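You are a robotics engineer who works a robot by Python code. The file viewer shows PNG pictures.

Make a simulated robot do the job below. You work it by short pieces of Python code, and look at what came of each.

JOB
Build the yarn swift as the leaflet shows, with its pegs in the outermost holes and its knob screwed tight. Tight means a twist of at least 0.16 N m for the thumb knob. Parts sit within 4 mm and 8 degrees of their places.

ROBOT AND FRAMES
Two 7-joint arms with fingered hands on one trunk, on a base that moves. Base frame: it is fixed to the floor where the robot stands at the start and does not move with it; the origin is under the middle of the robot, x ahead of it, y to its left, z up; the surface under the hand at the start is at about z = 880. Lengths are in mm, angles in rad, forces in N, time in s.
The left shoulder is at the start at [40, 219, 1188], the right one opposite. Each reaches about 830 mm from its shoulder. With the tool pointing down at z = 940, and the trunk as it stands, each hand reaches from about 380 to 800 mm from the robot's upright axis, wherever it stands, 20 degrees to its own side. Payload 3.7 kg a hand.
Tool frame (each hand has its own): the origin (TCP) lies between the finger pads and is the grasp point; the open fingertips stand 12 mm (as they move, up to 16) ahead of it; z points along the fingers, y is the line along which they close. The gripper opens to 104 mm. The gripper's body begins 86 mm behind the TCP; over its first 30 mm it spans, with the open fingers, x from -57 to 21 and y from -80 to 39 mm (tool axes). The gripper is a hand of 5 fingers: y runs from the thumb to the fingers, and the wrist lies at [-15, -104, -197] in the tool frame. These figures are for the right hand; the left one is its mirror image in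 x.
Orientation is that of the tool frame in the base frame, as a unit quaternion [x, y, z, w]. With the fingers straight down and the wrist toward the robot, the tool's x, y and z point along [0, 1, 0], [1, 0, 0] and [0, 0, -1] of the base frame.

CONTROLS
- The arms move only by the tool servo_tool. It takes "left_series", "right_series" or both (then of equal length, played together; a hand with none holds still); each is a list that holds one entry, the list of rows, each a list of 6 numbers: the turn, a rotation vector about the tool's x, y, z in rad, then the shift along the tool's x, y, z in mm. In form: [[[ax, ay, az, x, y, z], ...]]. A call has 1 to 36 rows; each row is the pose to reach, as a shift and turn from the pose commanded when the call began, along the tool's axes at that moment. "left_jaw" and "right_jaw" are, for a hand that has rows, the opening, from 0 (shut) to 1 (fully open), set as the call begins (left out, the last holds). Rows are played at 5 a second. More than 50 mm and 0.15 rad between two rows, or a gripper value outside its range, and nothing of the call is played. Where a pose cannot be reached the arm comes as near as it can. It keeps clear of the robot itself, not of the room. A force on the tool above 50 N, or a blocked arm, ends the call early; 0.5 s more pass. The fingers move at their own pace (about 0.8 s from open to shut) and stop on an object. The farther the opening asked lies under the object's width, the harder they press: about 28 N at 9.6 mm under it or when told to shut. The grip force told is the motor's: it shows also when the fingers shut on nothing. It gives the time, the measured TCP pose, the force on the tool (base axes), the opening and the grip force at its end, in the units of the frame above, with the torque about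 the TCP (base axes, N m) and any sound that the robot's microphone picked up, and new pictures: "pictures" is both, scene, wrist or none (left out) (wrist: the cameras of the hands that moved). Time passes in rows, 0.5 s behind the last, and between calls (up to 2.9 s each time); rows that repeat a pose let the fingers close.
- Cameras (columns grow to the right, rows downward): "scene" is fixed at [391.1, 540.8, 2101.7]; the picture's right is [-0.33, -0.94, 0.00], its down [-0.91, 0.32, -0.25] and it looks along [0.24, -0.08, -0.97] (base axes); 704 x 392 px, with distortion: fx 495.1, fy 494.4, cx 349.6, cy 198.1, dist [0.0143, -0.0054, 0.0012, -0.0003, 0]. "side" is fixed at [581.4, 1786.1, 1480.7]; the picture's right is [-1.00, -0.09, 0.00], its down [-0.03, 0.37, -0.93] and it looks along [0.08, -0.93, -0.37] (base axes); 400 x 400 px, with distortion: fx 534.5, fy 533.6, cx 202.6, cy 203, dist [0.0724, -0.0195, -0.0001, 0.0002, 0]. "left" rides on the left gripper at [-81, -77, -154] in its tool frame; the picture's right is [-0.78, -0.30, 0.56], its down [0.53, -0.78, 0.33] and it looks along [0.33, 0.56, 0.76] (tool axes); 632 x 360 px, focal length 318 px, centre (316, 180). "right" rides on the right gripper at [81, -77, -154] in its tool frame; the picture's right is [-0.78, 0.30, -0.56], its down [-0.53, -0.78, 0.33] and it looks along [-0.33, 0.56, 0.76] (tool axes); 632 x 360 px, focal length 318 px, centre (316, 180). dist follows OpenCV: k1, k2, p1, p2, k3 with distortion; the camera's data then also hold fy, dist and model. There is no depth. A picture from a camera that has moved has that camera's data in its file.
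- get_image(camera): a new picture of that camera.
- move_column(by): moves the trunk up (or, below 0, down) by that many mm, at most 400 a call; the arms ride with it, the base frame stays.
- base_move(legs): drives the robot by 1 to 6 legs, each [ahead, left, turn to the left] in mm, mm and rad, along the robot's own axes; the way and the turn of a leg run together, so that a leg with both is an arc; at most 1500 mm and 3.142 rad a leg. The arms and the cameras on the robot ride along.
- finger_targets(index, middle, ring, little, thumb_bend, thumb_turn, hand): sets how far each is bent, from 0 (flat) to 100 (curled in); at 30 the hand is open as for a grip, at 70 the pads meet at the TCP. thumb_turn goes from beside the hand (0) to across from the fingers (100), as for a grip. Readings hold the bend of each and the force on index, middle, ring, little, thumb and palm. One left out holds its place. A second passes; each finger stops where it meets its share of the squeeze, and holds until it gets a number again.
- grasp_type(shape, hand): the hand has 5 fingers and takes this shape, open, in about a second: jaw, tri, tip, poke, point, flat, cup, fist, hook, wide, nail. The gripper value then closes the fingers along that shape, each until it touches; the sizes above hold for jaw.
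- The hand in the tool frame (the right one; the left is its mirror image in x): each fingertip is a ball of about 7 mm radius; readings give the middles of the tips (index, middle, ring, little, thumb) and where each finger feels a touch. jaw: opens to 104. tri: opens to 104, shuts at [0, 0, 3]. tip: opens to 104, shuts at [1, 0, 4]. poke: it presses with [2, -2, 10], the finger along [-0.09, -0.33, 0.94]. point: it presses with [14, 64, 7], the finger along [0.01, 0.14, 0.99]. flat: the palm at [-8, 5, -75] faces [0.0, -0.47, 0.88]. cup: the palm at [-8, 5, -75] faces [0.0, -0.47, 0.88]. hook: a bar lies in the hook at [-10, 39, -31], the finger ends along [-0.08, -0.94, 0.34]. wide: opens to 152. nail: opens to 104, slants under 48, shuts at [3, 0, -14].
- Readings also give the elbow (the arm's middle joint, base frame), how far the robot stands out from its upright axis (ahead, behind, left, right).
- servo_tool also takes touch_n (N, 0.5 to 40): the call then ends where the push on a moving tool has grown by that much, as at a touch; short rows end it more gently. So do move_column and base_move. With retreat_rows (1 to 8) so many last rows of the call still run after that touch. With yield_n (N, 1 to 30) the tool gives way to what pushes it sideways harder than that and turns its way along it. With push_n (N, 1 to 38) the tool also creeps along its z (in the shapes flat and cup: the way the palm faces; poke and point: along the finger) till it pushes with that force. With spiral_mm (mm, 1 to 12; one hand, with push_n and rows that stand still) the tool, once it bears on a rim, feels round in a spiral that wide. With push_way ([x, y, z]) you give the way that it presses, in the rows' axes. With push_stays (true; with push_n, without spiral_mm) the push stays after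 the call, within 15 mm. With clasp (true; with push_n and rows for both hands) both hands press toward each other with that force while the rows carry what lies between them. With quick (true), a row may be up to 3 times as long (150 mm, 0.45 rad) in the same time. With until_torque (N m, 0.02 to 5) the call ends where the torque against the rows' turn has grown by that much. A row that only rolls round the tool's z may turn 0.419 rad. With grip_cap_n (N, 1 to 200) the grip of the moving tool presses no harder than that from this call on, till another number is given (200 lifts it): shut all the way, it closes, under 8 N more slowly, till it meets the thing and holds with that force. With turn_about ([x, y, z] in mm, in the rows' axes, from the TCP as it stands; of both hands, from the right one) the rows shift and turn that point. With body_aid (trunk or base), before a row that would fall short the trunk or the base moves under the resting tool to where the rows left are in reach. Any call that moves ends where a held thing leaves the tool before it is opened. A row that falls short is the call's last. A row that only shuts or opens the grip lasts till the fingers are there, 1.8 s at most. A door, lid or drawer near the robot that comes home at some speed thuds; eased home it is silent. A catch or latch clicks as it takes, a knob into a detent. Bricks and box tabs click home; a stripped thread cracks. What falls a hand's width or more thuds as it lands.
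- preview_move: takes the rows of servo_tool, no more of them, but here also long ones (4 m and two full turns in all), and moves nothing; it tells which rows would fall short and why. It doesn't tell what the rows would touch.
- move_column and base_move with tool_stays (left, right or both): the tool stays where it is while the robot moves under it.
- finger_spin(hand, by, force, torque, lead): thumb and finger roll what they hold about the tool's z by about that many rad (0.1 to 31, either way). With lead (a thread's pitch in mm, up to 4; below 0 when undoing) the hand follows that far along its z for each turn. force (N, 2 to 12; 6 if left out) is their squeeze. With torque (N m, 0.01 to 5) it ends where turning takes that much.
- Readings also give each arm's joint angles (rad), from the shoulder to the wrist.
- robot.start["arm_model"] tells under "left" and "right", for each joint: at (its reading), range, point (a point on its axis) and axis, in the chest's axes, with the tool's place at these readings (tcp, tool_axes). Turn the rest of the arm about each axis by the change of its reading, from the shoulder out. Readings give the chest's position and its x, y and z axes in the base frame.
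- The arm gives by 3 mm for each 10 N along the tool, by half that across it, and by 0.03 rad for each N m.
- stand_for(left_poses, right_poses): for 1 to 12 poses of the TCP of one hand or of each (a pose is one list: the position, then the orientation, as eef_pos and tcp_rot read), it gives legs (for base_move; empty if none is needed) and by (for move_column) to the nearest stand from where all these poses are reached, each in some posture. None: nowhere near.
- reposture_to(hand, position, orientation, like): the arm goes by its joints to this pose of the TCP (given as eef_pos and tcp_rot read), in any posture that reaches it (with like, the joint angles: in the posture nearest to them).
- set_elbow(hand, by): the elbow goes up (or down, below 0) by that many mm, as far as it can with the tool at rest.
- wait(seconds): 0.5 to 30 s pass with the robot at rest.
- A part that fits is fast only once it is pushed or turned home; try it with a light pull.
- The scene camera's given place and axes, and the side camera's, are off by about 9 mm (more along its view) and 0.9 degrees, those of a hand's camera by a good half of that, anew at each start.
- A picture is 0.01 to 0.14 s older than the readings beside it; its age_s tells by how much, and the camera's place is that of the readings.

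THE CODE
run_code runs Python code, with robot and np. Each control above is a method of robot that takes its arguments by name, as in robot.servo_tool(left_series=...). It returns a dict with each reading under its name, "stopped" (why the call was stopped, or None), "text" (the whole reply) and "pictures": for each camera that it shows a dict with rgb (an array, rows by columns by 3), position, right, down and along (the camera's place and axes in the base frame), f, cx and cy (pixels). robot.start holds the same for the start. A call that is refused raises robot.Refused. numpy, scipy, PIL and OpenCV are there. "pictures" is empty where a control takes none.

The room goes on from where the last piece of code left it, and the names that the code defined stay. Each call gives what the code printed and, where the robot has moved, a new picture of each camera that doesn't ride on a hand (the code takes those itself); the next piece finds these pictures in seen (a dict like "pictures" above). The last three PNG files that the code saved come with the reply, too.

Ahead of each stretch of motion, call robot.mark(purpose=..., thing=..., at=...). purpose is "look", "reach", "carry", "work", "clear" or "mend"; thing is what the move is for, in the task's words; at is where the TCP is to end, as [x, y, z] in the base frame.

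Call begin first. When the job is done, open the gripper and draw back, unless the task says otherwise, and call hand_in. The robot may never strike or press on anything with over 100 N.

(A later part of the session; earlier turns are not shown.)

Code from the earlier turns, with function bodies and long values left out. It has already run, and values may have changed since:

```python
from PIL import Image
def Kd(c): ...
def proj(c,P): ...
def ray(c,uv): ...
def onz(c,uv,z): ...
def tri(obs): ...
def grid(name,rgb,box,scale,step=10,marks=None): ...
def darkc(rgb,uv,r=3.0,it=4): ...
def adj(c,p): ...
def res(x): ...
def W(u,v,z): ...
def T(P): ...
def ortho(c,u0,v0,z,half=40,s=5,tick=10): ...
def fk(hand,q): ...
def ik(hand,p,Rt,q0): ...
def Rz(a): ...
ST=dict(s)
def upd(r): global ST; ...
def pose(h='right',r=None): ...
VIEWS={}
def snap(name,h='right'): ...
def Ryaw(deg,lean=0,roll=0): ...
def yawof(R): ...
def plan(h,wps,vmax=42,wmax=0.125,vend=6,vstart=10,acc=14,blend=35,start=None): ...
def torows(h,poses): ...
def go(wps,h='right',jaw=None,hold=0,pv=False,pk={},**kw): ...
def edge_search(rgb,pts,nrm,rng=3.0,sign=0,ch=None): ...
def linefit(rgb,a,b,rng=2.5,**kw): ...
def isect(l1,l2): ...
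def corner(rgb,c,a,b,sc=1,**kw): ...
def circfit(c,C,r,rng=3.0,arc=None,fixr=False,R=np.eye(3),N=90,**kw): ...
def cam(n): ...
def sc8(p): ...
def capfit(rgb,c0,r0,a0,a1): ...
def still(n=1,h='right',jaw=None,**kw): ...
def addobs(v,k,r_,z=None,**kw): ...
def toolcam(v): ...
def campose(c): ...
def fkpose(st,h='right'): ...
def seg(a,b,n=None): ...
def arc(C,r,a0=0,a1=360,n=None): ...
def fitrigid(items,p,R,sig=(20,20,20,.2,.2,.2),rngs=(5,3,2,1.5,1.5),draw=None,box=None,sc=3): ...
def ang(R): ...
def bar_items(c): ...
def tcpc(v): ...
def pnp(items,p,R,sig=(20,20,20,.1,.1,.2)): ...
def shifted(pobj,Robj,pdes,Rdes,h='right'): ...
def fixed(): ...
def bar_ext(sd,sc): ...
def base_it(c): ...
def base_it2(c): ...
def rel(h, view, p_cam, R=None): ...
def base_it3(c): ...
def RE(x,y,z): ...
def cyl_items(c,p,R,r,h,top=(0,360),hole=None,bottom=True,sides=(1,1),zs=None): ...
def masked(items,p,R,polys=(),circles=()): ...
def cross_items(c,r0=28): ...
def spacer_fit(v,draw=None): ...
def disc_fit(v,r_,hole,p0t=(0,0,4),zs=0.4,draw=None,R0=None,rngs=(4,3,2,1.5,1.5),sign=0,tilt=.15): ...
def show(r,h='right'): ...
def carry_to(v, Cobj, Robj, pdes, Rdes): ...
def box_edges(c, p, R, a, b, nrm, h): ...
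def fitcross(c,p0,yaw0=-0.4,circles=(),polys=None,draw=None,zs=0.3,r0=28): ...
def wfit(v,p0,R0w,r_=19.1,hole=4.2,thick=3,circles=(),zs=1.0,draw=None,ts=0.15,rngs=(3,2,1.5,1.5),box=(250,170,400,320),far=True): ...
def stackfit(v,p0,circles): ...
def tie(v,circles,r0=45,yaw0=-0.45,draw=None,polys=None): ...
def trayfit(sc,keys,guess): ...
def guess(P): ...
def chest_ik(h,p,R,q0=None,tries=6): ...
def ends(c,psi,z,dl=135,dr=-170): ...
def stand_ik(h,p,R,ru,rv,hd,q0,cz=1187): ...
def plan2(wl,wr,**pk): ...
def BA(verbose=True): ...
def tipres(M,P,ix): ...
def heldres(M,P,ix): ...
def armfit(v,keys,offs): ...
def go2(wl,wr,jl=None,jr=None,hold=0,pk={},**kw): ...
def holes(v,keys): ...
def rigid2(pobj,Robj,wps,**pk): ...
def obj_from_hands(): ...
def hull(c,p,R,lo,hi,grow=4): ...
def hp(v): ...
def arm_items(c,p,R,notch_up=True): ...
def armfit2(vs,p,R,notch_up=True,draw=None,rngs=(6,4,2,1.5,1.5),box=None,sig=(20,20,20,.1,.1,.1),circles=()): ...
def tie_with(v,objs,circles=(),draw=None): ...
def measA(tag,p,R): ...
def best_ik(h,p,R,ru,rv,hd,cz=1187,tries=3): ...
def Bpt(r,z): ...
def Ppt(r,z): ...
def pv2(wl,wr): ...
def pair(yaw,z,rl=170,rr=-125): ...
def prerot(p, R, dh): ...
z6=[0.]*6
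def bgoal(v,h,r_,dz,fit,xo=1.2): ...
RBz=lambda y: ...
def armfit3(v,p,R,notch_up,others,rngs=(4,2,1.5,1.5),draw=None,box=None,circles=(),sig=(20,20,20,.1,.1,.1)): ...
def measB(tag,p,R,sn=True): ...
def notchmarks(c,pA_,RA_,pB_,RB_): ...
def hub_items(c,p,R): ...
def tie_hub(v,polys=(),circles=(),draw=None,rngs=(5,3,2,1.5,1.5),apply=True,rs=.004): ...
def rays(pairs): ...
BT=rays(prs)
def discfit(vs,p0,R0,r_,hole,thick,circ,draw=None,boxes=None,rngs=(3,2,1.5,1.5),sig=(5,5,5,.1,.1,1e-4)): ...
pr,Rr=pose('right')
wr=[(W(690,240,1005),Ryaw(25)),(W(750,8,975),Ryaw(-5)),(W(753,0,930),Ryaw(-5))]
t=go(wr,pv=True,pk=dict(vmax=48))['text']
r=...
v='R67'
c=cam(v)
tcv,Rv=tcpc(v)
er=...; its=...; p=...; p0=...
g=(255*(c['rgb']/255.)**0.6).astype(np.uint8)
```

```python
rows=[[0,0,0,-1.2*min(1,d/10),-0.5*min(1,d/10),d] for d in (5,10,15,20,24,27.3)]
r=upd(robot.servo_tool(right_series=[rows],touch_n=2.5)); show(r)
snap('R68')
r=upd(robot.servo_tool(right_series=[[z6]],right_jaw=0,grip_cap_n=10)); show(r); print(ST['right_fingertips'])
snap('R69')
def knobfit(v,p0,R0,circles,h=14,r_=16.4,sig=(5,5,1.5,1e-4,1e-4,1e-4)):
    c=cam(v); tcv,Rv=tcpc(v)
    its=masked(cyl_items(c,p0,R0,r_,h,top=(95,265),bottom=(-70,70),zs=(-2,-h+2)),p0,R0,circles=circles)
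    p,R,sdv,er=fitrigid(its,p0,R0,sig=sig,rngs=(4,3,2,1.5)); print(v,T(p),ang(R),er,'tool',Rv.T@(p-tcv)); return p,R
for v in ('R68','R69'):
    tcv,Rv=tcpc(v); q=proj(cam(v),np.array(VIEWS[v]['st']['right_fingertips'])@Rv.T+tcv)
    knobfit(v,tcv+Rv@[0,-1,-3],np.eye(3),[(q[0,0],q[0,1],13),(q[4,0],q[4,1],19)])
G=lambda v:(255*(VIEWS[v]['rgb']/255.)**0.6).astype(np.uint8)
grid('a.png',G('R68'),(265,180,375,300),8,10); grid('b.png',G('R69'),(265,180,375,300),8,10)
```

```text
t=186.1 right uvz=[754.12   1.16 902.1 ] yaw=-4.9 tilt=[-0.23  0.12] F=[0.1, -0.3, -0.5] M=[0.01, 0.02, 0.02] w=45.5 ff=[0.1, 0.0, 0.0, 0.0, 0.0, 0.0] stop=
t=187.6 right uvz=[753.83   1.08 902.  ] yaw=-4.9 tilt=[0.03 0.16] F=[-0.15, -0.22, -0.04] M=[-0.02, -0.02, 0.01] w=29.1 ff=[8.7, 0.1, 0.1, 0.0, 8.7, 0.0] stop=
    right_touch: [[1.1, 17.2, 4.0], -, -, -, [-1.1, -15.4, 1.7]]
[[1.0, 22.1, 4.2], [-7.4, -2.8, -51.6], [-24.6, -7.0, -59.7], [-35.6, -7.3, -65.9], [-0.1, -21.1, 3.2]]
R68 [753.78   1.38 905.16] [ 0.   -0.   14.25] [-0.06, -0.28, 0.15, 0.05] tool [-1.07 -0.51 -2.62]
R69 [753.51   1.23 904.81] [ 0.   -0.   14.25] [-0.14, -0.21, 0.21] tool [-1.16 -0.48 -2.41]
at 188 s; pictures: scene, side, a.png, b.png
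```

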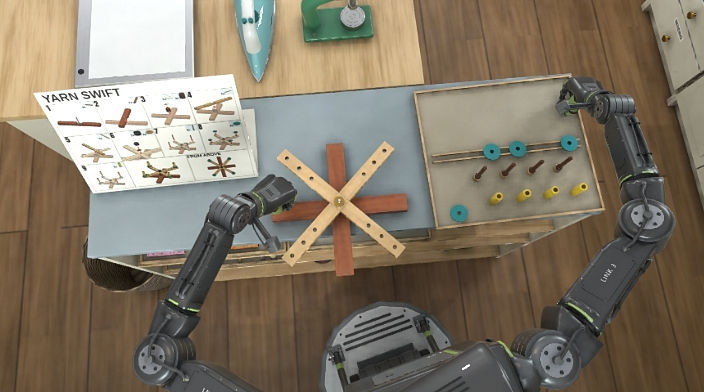

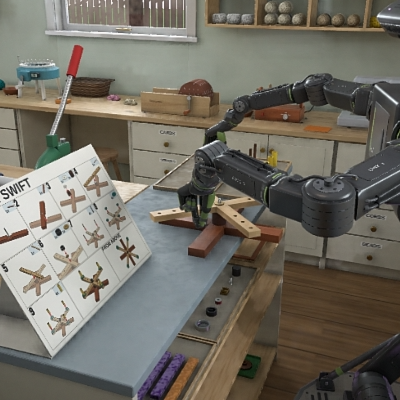

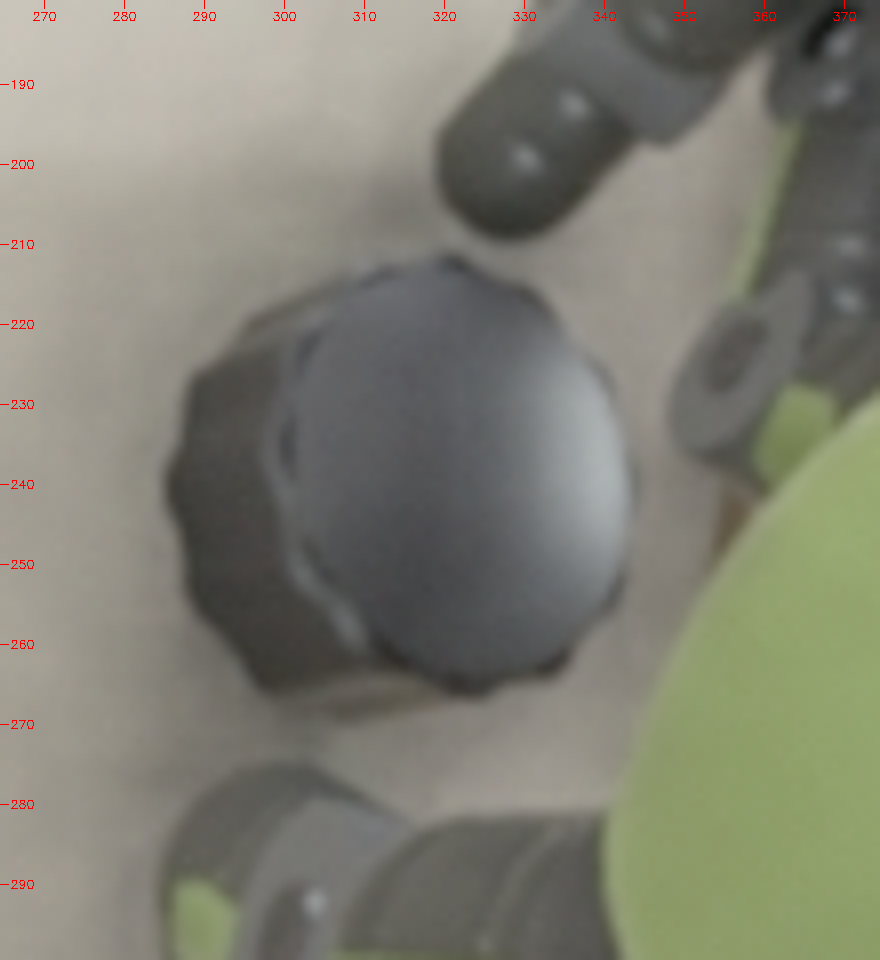

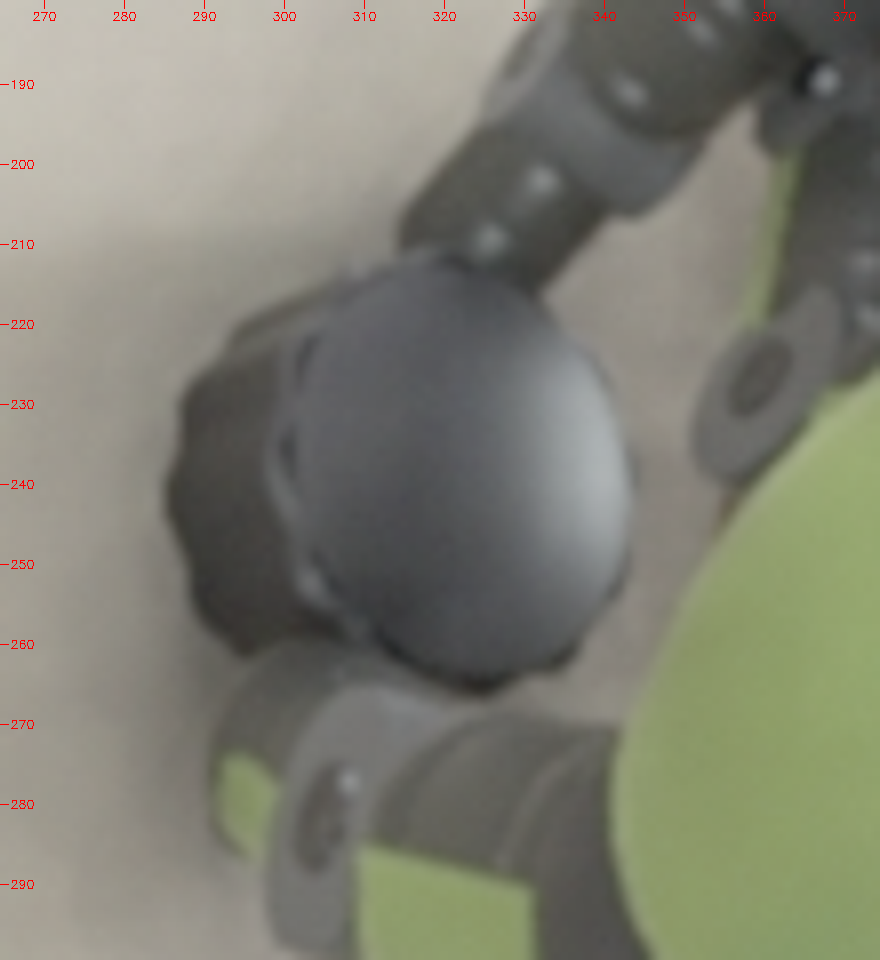

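```python
pr,Rr=pose('right')
Rd=Ryaw(88); hov=BT+[0,0,6.5]-Rd@np.array([-0.6,-0.3,13.6])
robot.mark(purpose="carry",thing="thumb knob onto the bolt",at=[float(x) for x in hov-[0,0,9]])
wr=[(pr+[0,0,60],None),(W(700,200,1012),Ryaw(22)),(W(545,575,1012),Ryaw(84)),(hov,Rd)]
t=go(wr,pv=True,pk=dict(vmax=44,vstart=7,acc=11,vend=5))['text']; assert t.startswith('every row')
r=go(wr,pk=dict(vmax=44,vstart=7,acc=11,vend=5)); print(ST['right_fingertips'])
snap('L70','left'); snap('R70')
Image.fromarray(np.vstack([VIEWS['L70']['rgb'],VIEWS['R70']['rgb']])).resize((1264,1440),Image.LANCZOS).save('a.png')
```

```text
21 every row is in reach
right fingertips at the last pose, as now bent (base frame): [[670.0, 487.0, 987.0], [672.0, 460.0, 1043.0], [687.0, 452.0, 1051.0], [697.0, 448.0, 1057.0], [659.0, 445.0, 988.0]]
t=193.0 right uvz=[529.75 613.67 991.6 ] yaw=87.6 tilt=[0.03 0.23] F=[-0.4, 0.5, -0.1] M=[0.0, 0.0, -0.01] w=29.1 ff=[8.9, 0.0, 0.0, 0.0, 8.8, 0.0] stop=
    right_touch: [[1.0, 17.8, 3.9], -, -, -, [0.0, -16.0, 2.3]]
[[1.0, 22.1, 4.2], [-8.0, -1.8, -57.6], [-24.9, -4.4, -66.1], [-37.3, -4.7, -70.1], [1.1, -21.2, 2.5]]
at 193 s; pictures: scene, side, a.png
```

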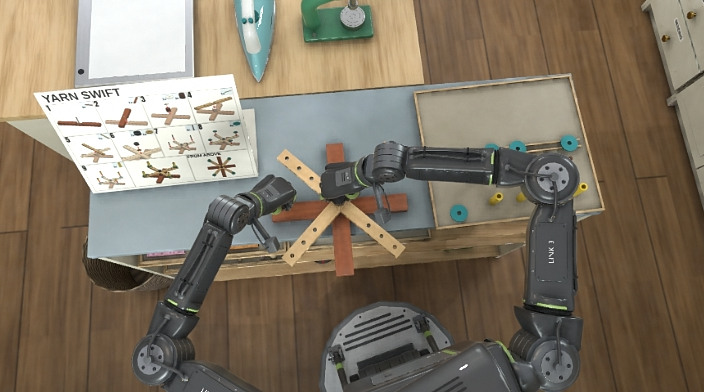

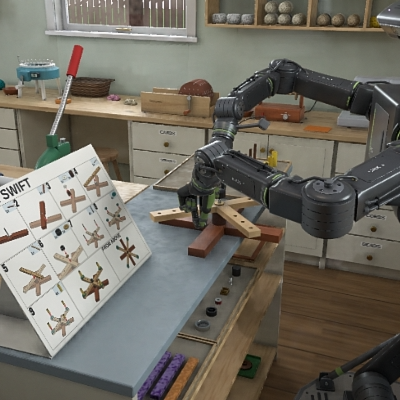

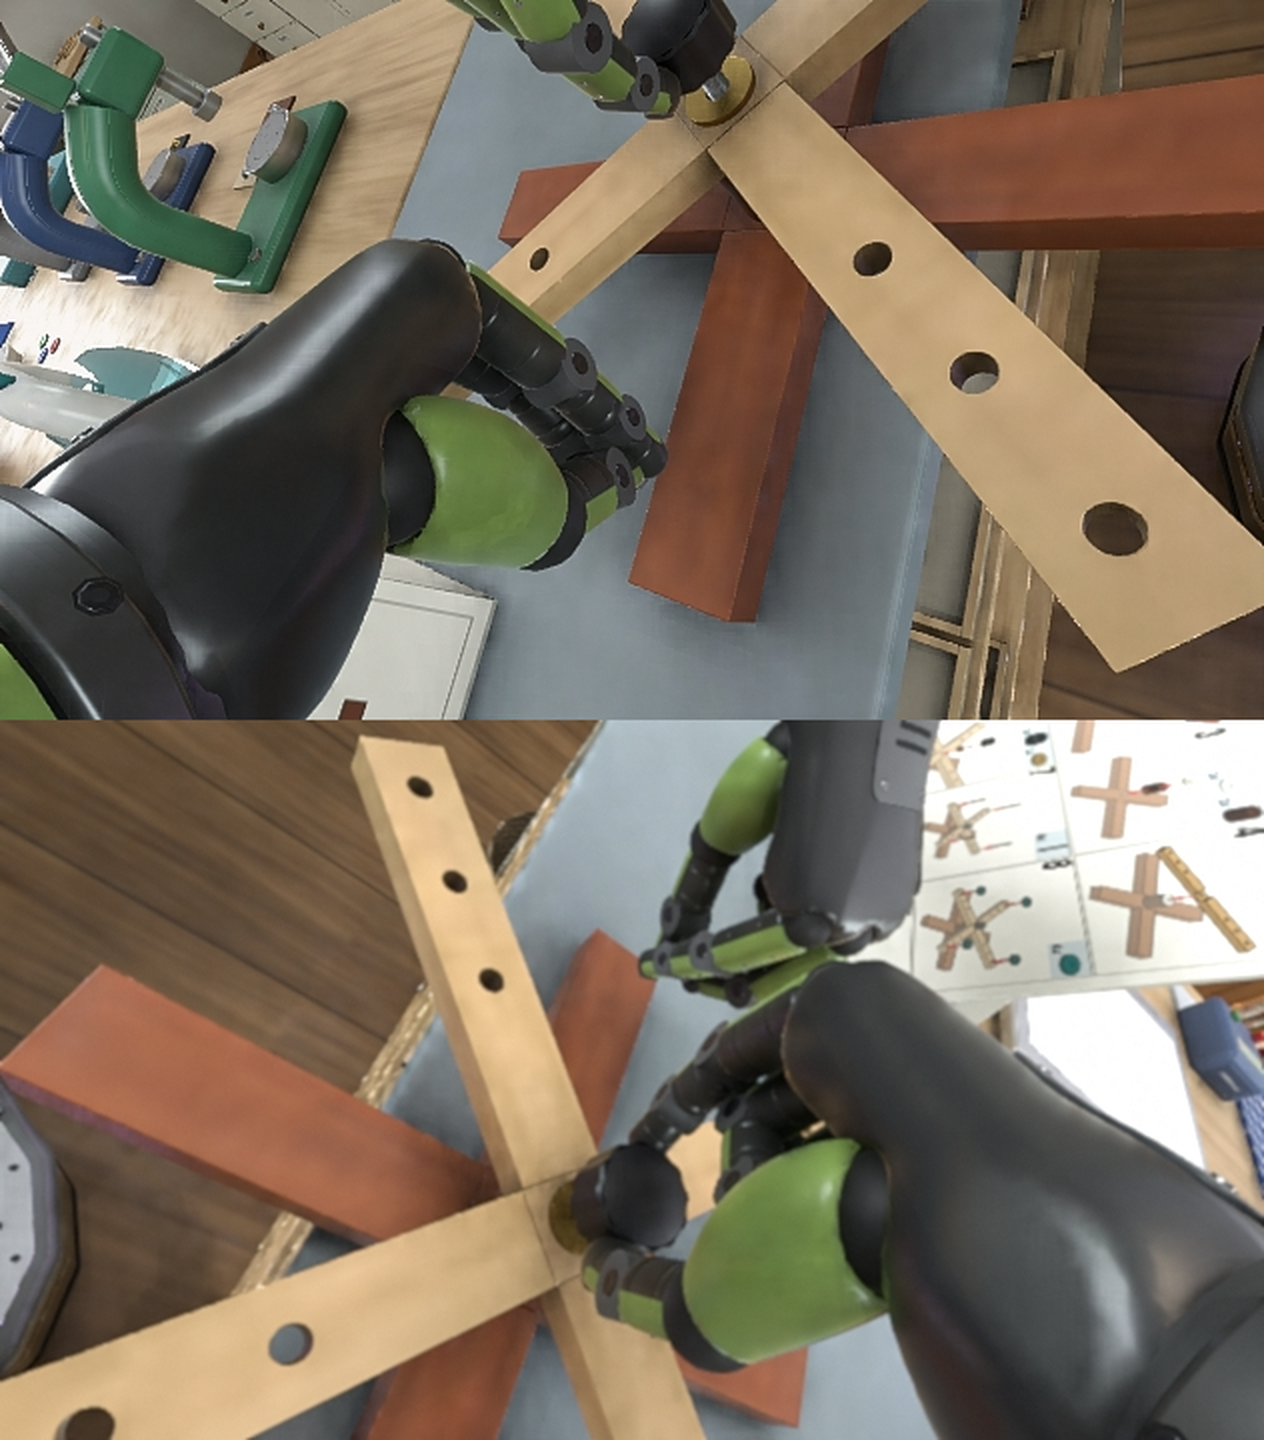

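```python
tie_hub('L70',polys=[[(200,0),(380,0),(380,50),(340,66),(240,50)]])
tie_hub('R70',polys=[[(312,0),(470,0),(470,150),(312,150)]],circles=[(312,238,40),(312,285,35)])
tcv,Rv=tcpc('R70'); p0=tcv+Rv@[-1,-0.5,-2.5]; print(T(p0))
circK={'R70':[(327,203,13),(308,282,24)],'L70':[(322,42,20),(303,15,14)]}
def knobfit2(vs,p0,R0,circ,h=14,r_=16.4,sig=(5,5,5,.03,.03,1e-4),boxes=None):
    its=[]
    for v in vs: its+=masked(cyl_items(cam(v),p0,R0,r_,h,top=(95,265),bottom=(-75,75),zs=(-2,-h+2)),p0,R0,circles=circ[v])
    p,R,sdv,er=fitrigid(its,p0,R0,sig=sig,rngs=(4,3,2,1.5)); print(T(p),ang(R),sdv[:5],er,'bottom',T(p+R@[0,0,-16]))
    if boxes:
        for v,f,bx in zip(vs,('a.png','b.png'),boxes):
            c=cam(v); grid(f,G(v),bx,9,10,marks=np.vstack([proj(c,p+it[1][0][::2]@R.T) for it in its if np.allclose(it[0]['position'],c['position'])]))
    return p,R
pk_,Rk=knobfit2(['R70','L70'],p0,np.eye(3),circK,boxes=[(265,190,365,290),(295,0,395,75)])
print(T(BT))
```

```text
L70 hub [528.58 614.57 956.07] [-0.12 -0.09 44.57] [0.04 0.04 0.06] [-0.05, 0.05, -0.14, 0.01, 0.16, 0.1, 0.13, -0.09, -0.1, -0.01, 0.17, 0.22]
R70 hub [530.02 613.63 957.42] [-0.03 -0.12 44.57] [0.03 0.04 0.1 ] [0.08, -0.1, 0.05, -0.03, -0.36, -0.41, -0.31, 0.19, -0.13, 0.25, 0.0, 0.23, -0.17, 0.2]
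[530.59 616.41 994.13]
[530.8 617.2 993.5] [ 0.03 -1.   14.25] [0.22 0.15 0.23 1.23 0.99] [0.3, 0.28, 0.1, 0.18] bottom [531.06 617.27 977.5 ]
[530.36 615.93 972.86]
at 193 s; pictures: a.png, b.png
```

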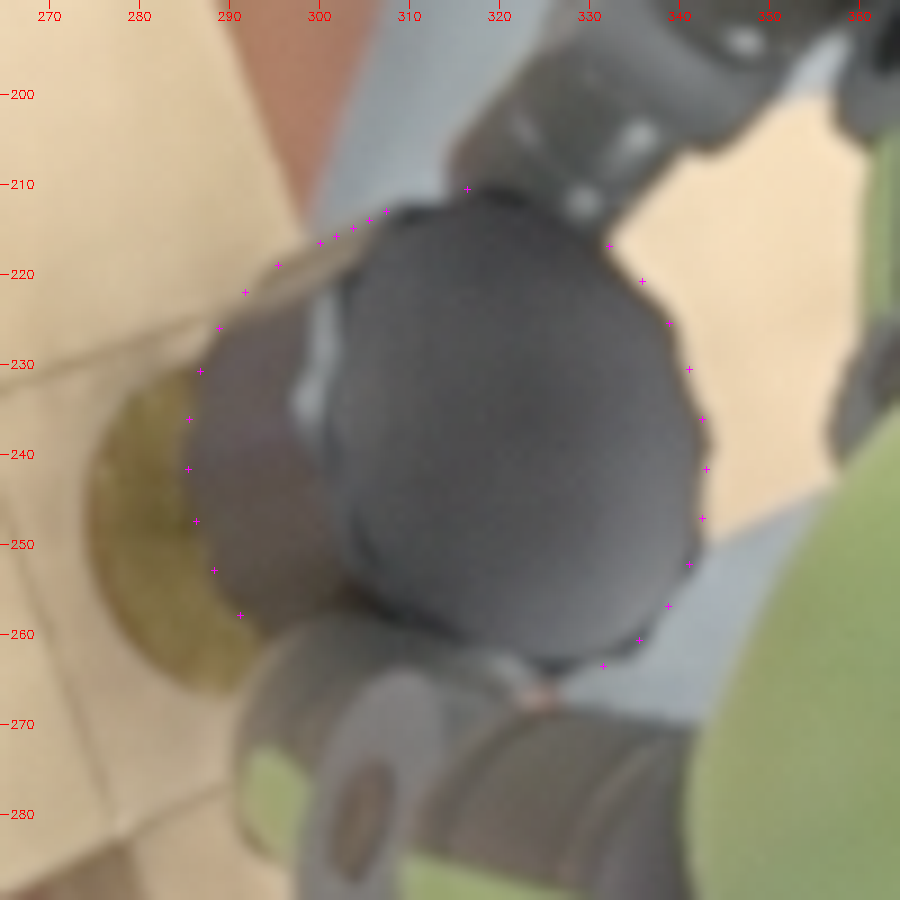

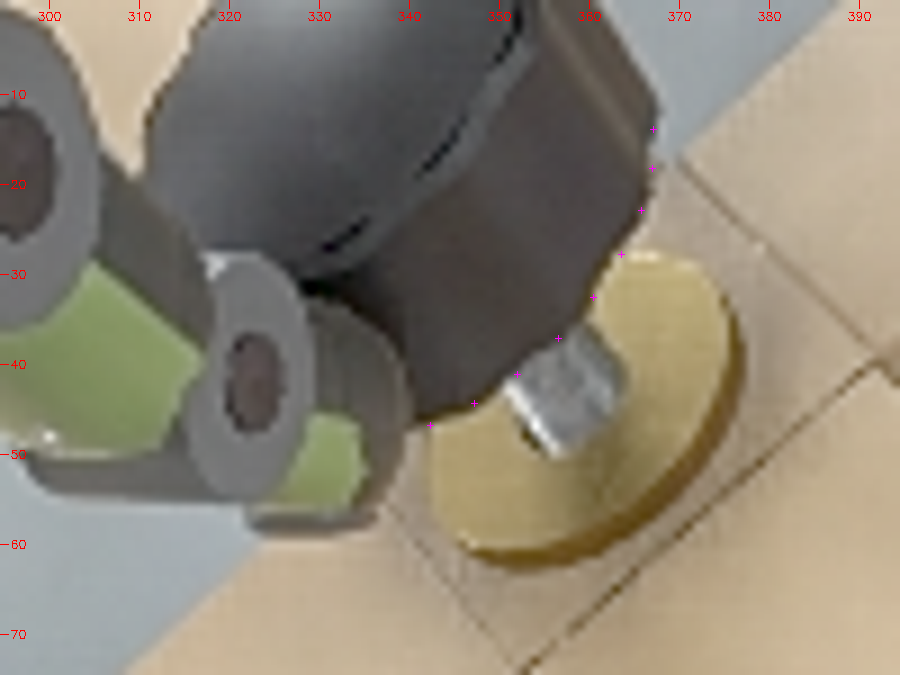

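```python
pr,Rr=pose('right'); d=W(-0.55,-1.3,0)
r=go([(pr+d+[0,0,-2],None),(pr+d+[0,0,-12],None)],pk=dict(vmax=1.6,vstart=2,vend=1.5,acc=1,blend=0.5),touch_n=2.5)
def knobmeas(tag,zg):
    snap('L'+tag,'left'); snap('R'+tag)
    tie_hub('L'+tag,polys=[[(200,0),(385,0),(385,60),(340,85),(240,75)]])
    tie_hub('R'+tag,polys=[[(312,0),(470,0),(470,150),(312,150)]],circles=[(312,238,40),(312,285,35)])
    tcv,Rv=tcpc('R'+tag); st=VIEWS['R'+tag]['st']; tips=np.array(st['right_fingertips'])@Rv.T+tcv
    qr=proj(cam('R'+tag),tips); ql=proj(cam('L'+tag),np.array([tips[0],tips[0]+Rv@[0,9,-12],tips[4]]))
    circ={'R'+tag:[(qr[0,0],qr[0,1],13),(qr[4,0],qr[4,1],22)],'L'+tag:[(ql[0,0],ql[0,1],15),(ql[1,0],ql[1,1],15),(ql[2,0],ql[2,1],13)]}
    print('tcp',T(tcv))
    return knobfit2(['R'+tag,'L'+tag],np.r_[BT[:2],zg if zg else tcv[2]+2],np.eye(3),circ,boxes=[(265,190,365,290),(295,0,395,85)])
pk_,Rk=knobmeas('71',None)
```

```text
t=194.9 right uvz=[529.75 612.44 978.7 ] yaw=87.6 tilt=[0.03 0.23] F=[-0.8, 0.4, -0.7] M=[0.06, -0.01, 0.01] w=29.0 ff=[8.9, 0.1, 0.0, 0.0, 9.1, 0.1] stop=
    right_touch: [[0.9, 18.0, 4.0], -, -, -, [-0.6, -15.3, 2.9]]
L71 hub [528.63 614.45 956.08] [-0.13 -0.1  44.58] [0.04 0.04 0.06] [-0.06, 0.04, -0.19, 0.01, 0.21, 0.02, 0.13, -0.1, -0.08, -0.01, 0.15, 0.1]
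R71 hub [529.   614.08 958.4 ] [-0.06 -0.07 44.48] [0.04 0.05 0.11] [0.06, -0.09, 0.04, -0.32, -0.26, -0.34, 0.21, -0.19, 0.32, 0.09, 0.31, -0.23, 0.2]
tcp [529.37 615.61 980.04]
[529.82 615.95 982.75] [-2.2  -1.63 14.28] [0.15 0.17 0.14 0.85 0.9 ] [0.29, 0.67, 0.18, 0.28, 0.51, 0.06] bottom [530.42 615.47 966.77]
at 195 s; pictures: scene, side, a.png, b.png
```

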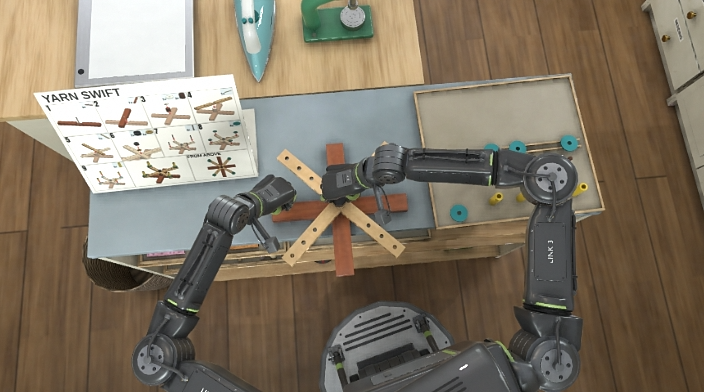

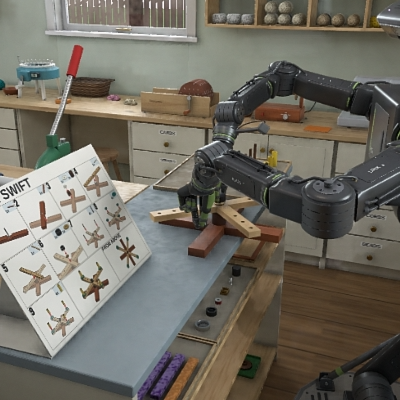

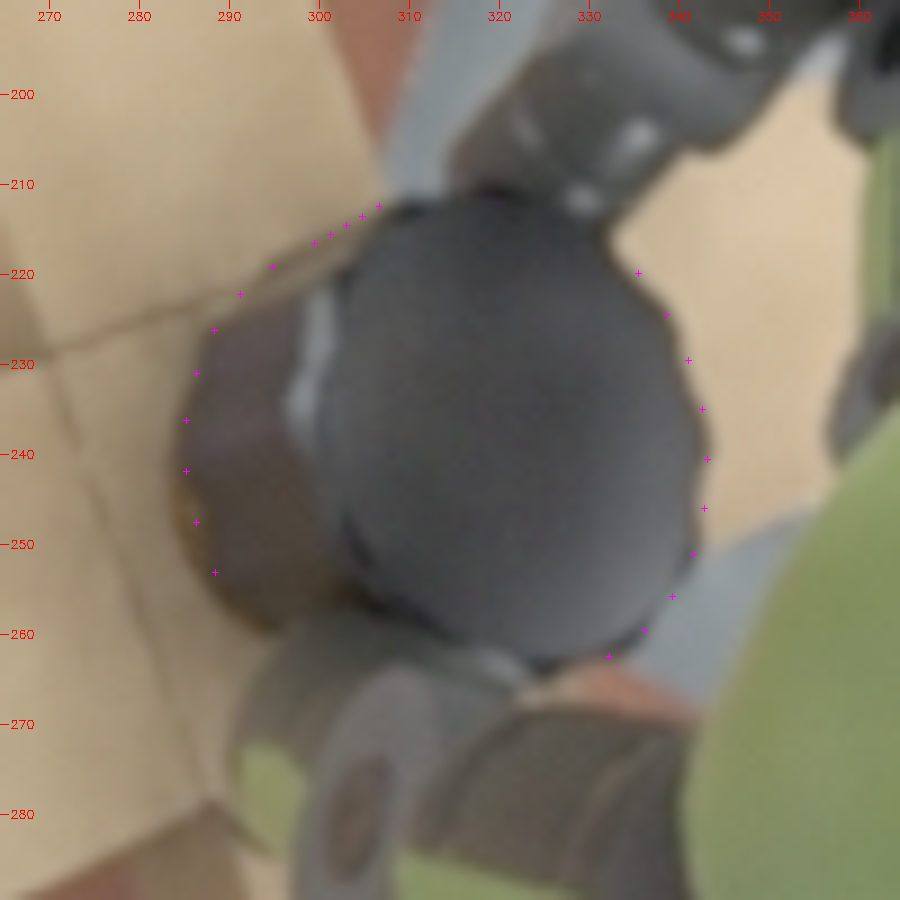

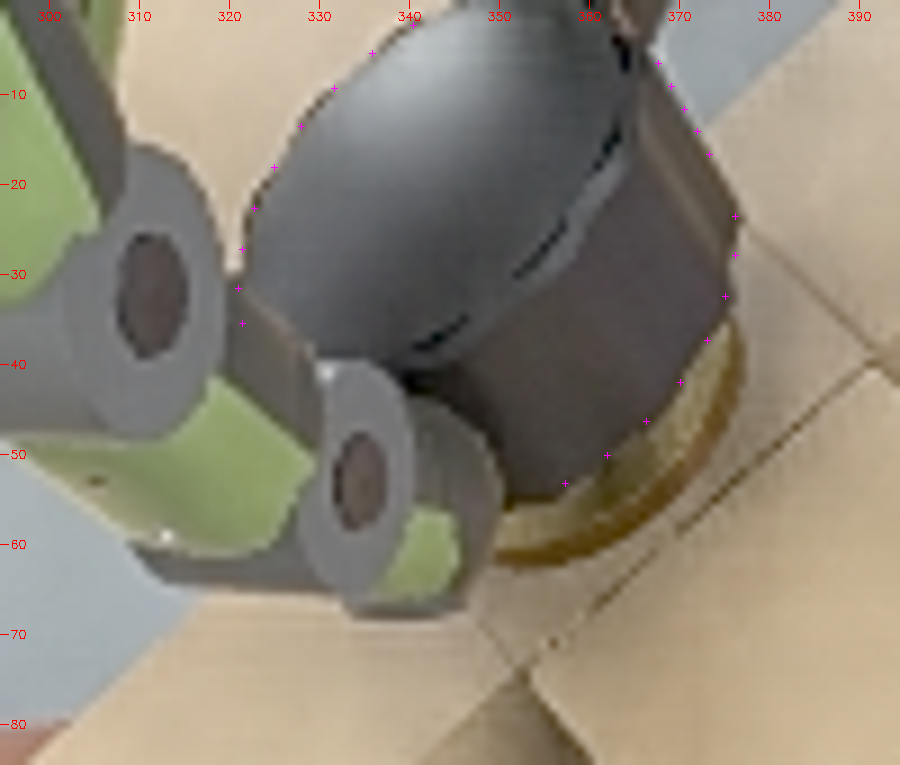

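```python
r=upd(robot.servo_tool(right_series=[[[0,0,0,0,0,d] for d in (1.2,2.4,3.6,4.8,6,7)]],touch_n=2.5)); show(r)
pk_,Rk=knobmeas('72',None)
```

```text
t=196.1 right uvz=[529.51 612.58 978.4 ] yaw=87.6 tilt=[-0.08  0.24] F=[0.6, -1.0, 0.7] M=[0.06, -0.02, -0.04] w=29.0 ff=[9.0, 0.0, 0.1, 0.1, 9.0, 0.1] stop=stopped in row 3 (right hand): the force on the tool changed by as much as 
    right_touch: [[1.2, 18.2, 4.6], -, -, -, [0.3, -15.8, 3.4]]
L72 hub [528.57 614.41 955.98] [-0.14 -0.09 44.57] [0.04 0.04 0.06] [-0.03, 0.03, -0.15, -0.07, 0.2, -0.02, 0.13, -0.09, -0.07, -0.04, 0.15, 0.22]
R72 hub [529.02 614.09 958.45] [-0.06 -0.09 44.49] [0.03 0.04 0.1 ] [0.07, -0.1, 0.06, -0.31, -0.38, -0.31, 0.2, -0.17, 0.22, 0.1, 0.26, -0.23, 0.28]
tcp [529.08 615.75 979.78]
[529.64 616.02 982.79] [-2.12 -1.58 14.28] [0.16 0.2  0.15 0.96 0.95] [0.18, 0.65, 0.12, 0.47, 0.65, 0.1] bottom [530.21 615.55 966.81]
at 196 s; pictures: scene, side, a.png, b.png
```

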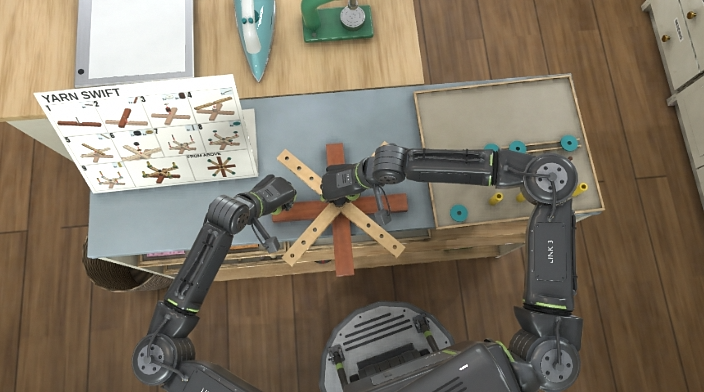

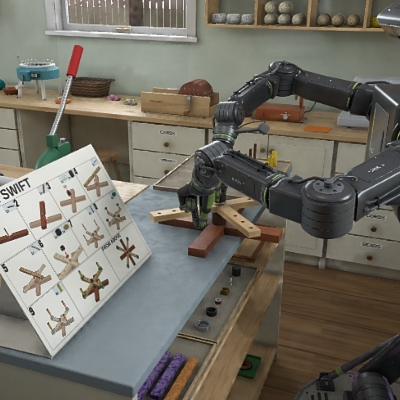

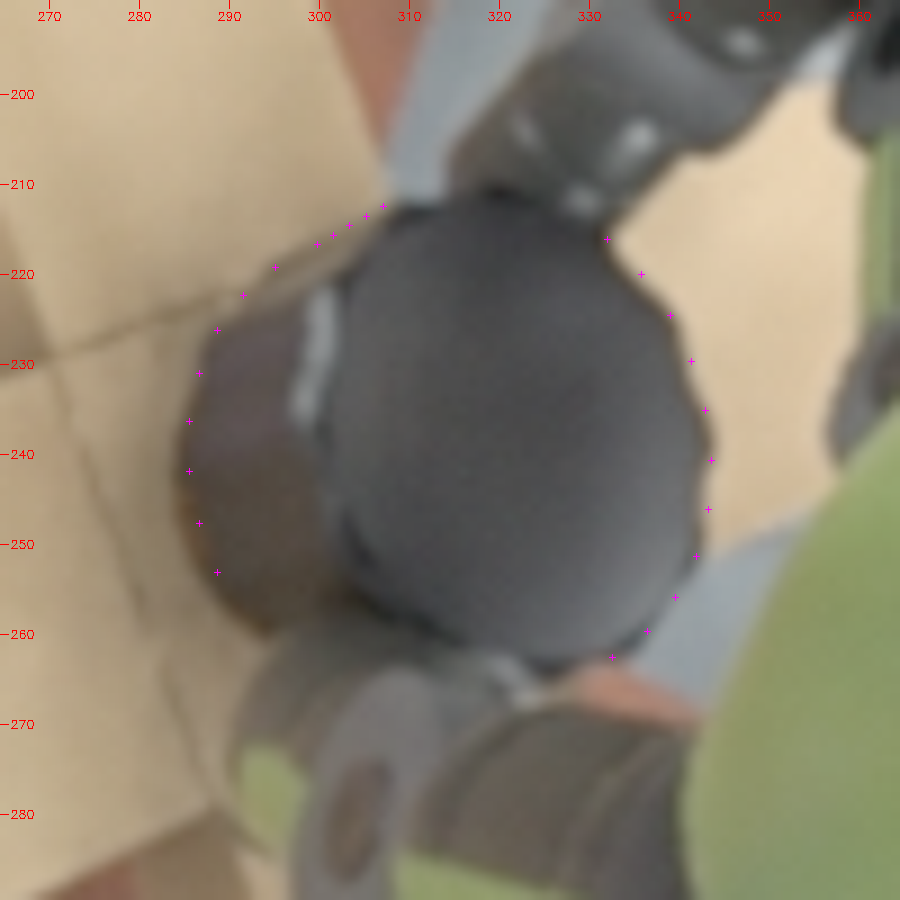

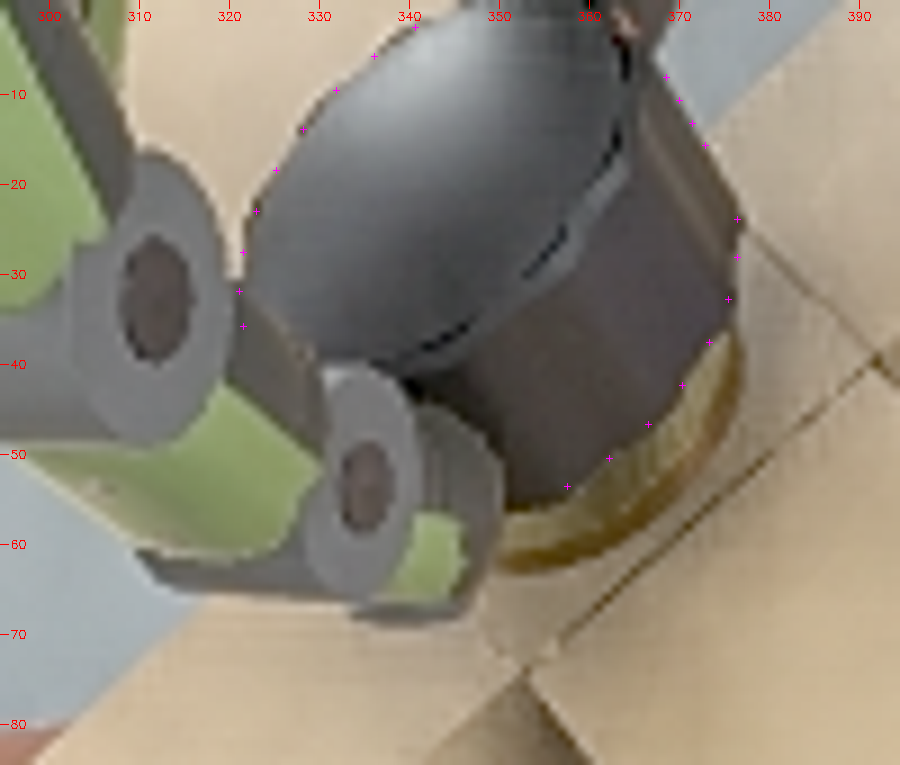

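```python
robot.mark(purpose="work",thing="thumb knob screwed down",at=[float(x) for x in pose('right')[0]-[0,0,7]])
r=upd(robot.finger_spin(hand='right',by=6.3,force=6,torque=0.1,lead=1.25)); show(r); print(ST['right_fingertips'])
pk_,Rk=knobmeas('73',982)
```

```text
t=214.7 right uvz=[528.61 612.46 978.1 ] yaw=87.6 tilt=[0.03 0.23] F=[-1.0, -0.2, -0.2] M=[-0.01, 0.02, -0.01] w=34.6 ff=[0.0, 0.0, 0.1, 0.0, 0.0, 0.0] stop=
    fingers rolled: 6.283 | strokes: 9
[[7.1, 25.4, 3.9], [-8.0, -3.0, -51.3], [-25.2, -4.6, -60.3], [-36.8, -7.0, -66.3], [-6.7, -23.7, 2.2]]
L73 hub [528.6  614.48 956.  ] [-0.15 -0.11 44.62] [0.04 0.04 0.06] [-0.01, 0.03, -0.15, 0.01, 0.26, 0.07, 0.13, -0.09, -0.1, -0.04, 0.17, 0.19]
R73 hub [529.03 613.82 958.15] [-0.04 -0.07 44.58] [0.03 0.04 0.1 ] [0.04, -0.11, 0.06, -0.3, -0.26, -0.29, 0.17, -0.17, 0.22, 0.03, 0.33, -0.26, 0.12]
tcp [529.68 615.37 978.44]
[529.71 615.22 981.07] [-0.37 -2.79 14.26] [0.15 0.18 0.15 0.96 0.91] [0.35, 0.17, -1.41, 0.23, 0.56, -1.14, 0.17] bottom [530.49 615.31 965.09]
at 215 s; pictures: scene, side, a.png, b.png
```

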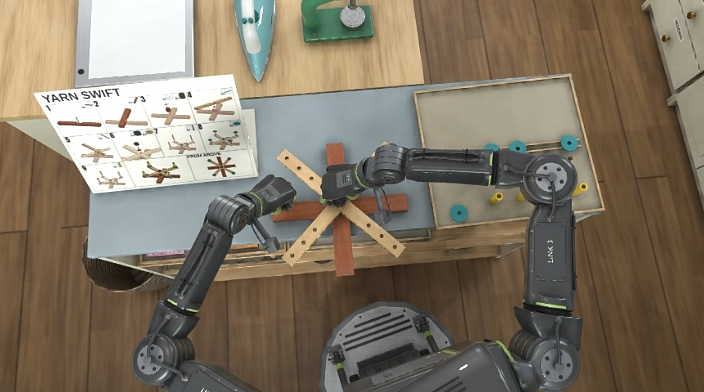

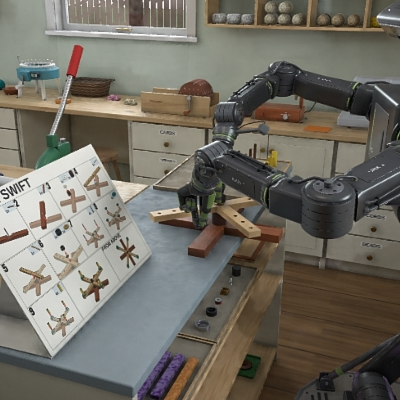

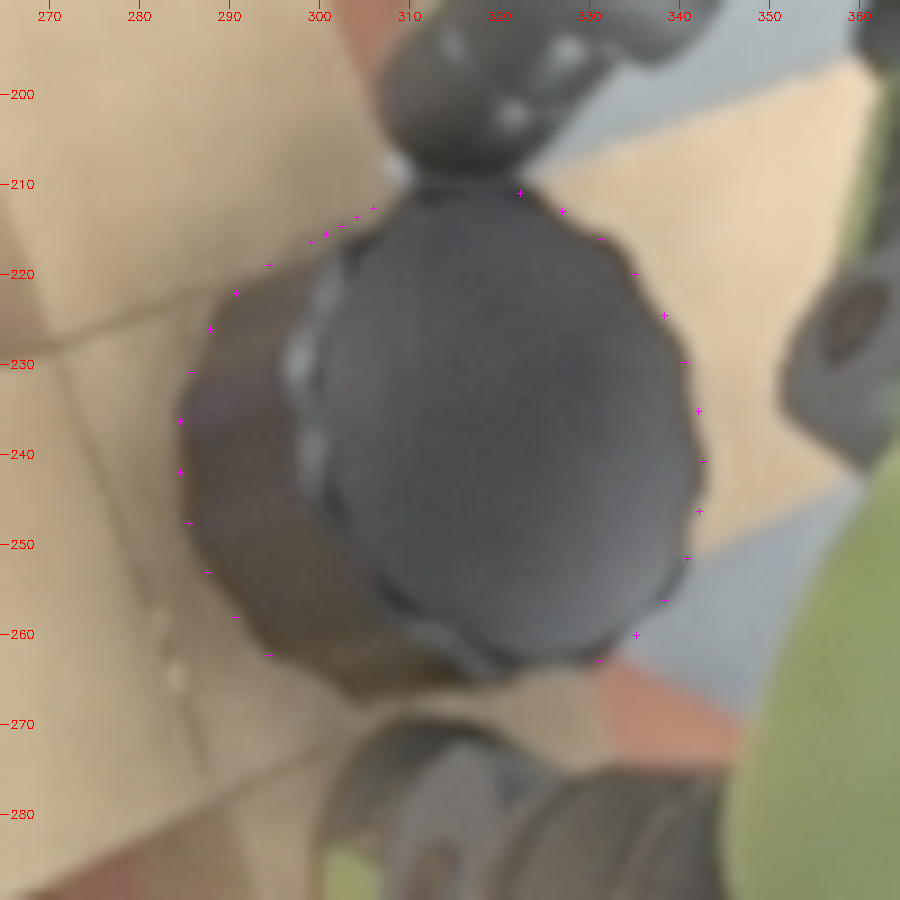

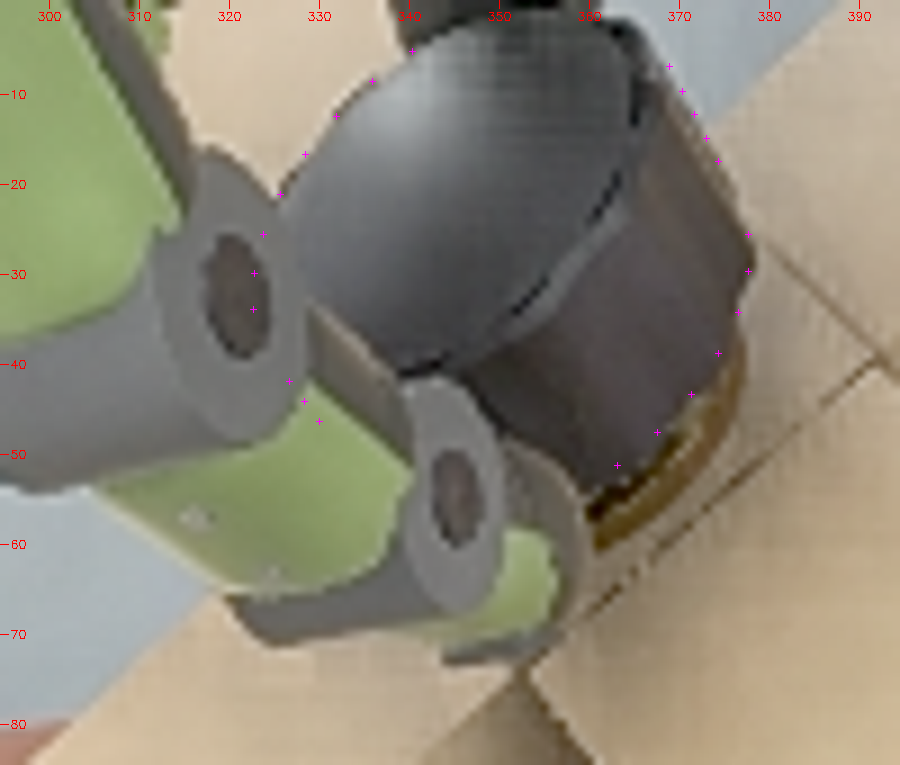

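```python
pl,Rl=pose('left')
robot.mark(purpose="work",thing="cross bar held down while the knob is tightened",at=[float(x) for x in W(531,745,913)])
r=go([(W(531.5,745,918),None)],h='left',pk=dict(vmax=14,vstart=8,vend=5,acc=6))
r=upd(robot.servo_tool(left_series=[[[0,0,0,0,0,d] for d in (2.5,5,7,9)]],touch_n=3)); show(r,'left')
r=upd(robot.servo_tool(left_series=[[z6]*4],push_n=9,push_stays=True)); show(r,'left'); show(r,'right')
snap('L74','left'); snap('R74')
Image.fromarray(np.vstack([VIEWS['L74']['rgb'],VIEWS['R74']['rgb']])).resize((1264,1440),Image.LANCZOS).save('a.png')
```

```text
t=216.6 left uvz=[531.06 742.15 921.3 ] yaw=-49.6 tilt=[-0.08  0.33] F=[-0.3, 1.0, -0.3] M=[0.03, -0.02, 0.02] w=0.0 ff=[0.1, 0.0, 0.0, 0.0, 0.1, 0.0] stop=
t=218.2 left uvz=[530.97 742.54 912.5 ] yaw=-49.6 tilt=[-0.08  0.33] F=[0.5, -0.9, 1.0] M=[0.02, -0.01, 0.01] w=0.0 ff=[0.1, 0.1, 0.0, 0.1, 0.0, 0.1] stop=stopped in row 4 (left hand): the force on the tool changed by as much as w
t=219.1 left uvz=[532.18 741.82 912.2 ] yaw=-49.9 tilt=[-0.46  0.48] F=[0.13, -0.34, 6.23] M=[-0.06, 0.02, 0.0] w=0.0 ff=[16.0, 0.1, 0.0, 0.1, 0.0, 0.0] stop=
    left_touch: [[-3.7, 2.4, 5.9], -, -, -, -]
t=219.1 right uvz=[528.3  612.07 978.4 ] yaw=87.6 tilt=[0.03 0.23] F=[0.3, -0.08, -0.31] M=[0.0, -0.04, 0.01] w=35.6 ff=[0.0, 0.1, 0.1, 0.2, 0.1, 0.1] stop=
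at 219 s; pictures: scene, side, a.png
```

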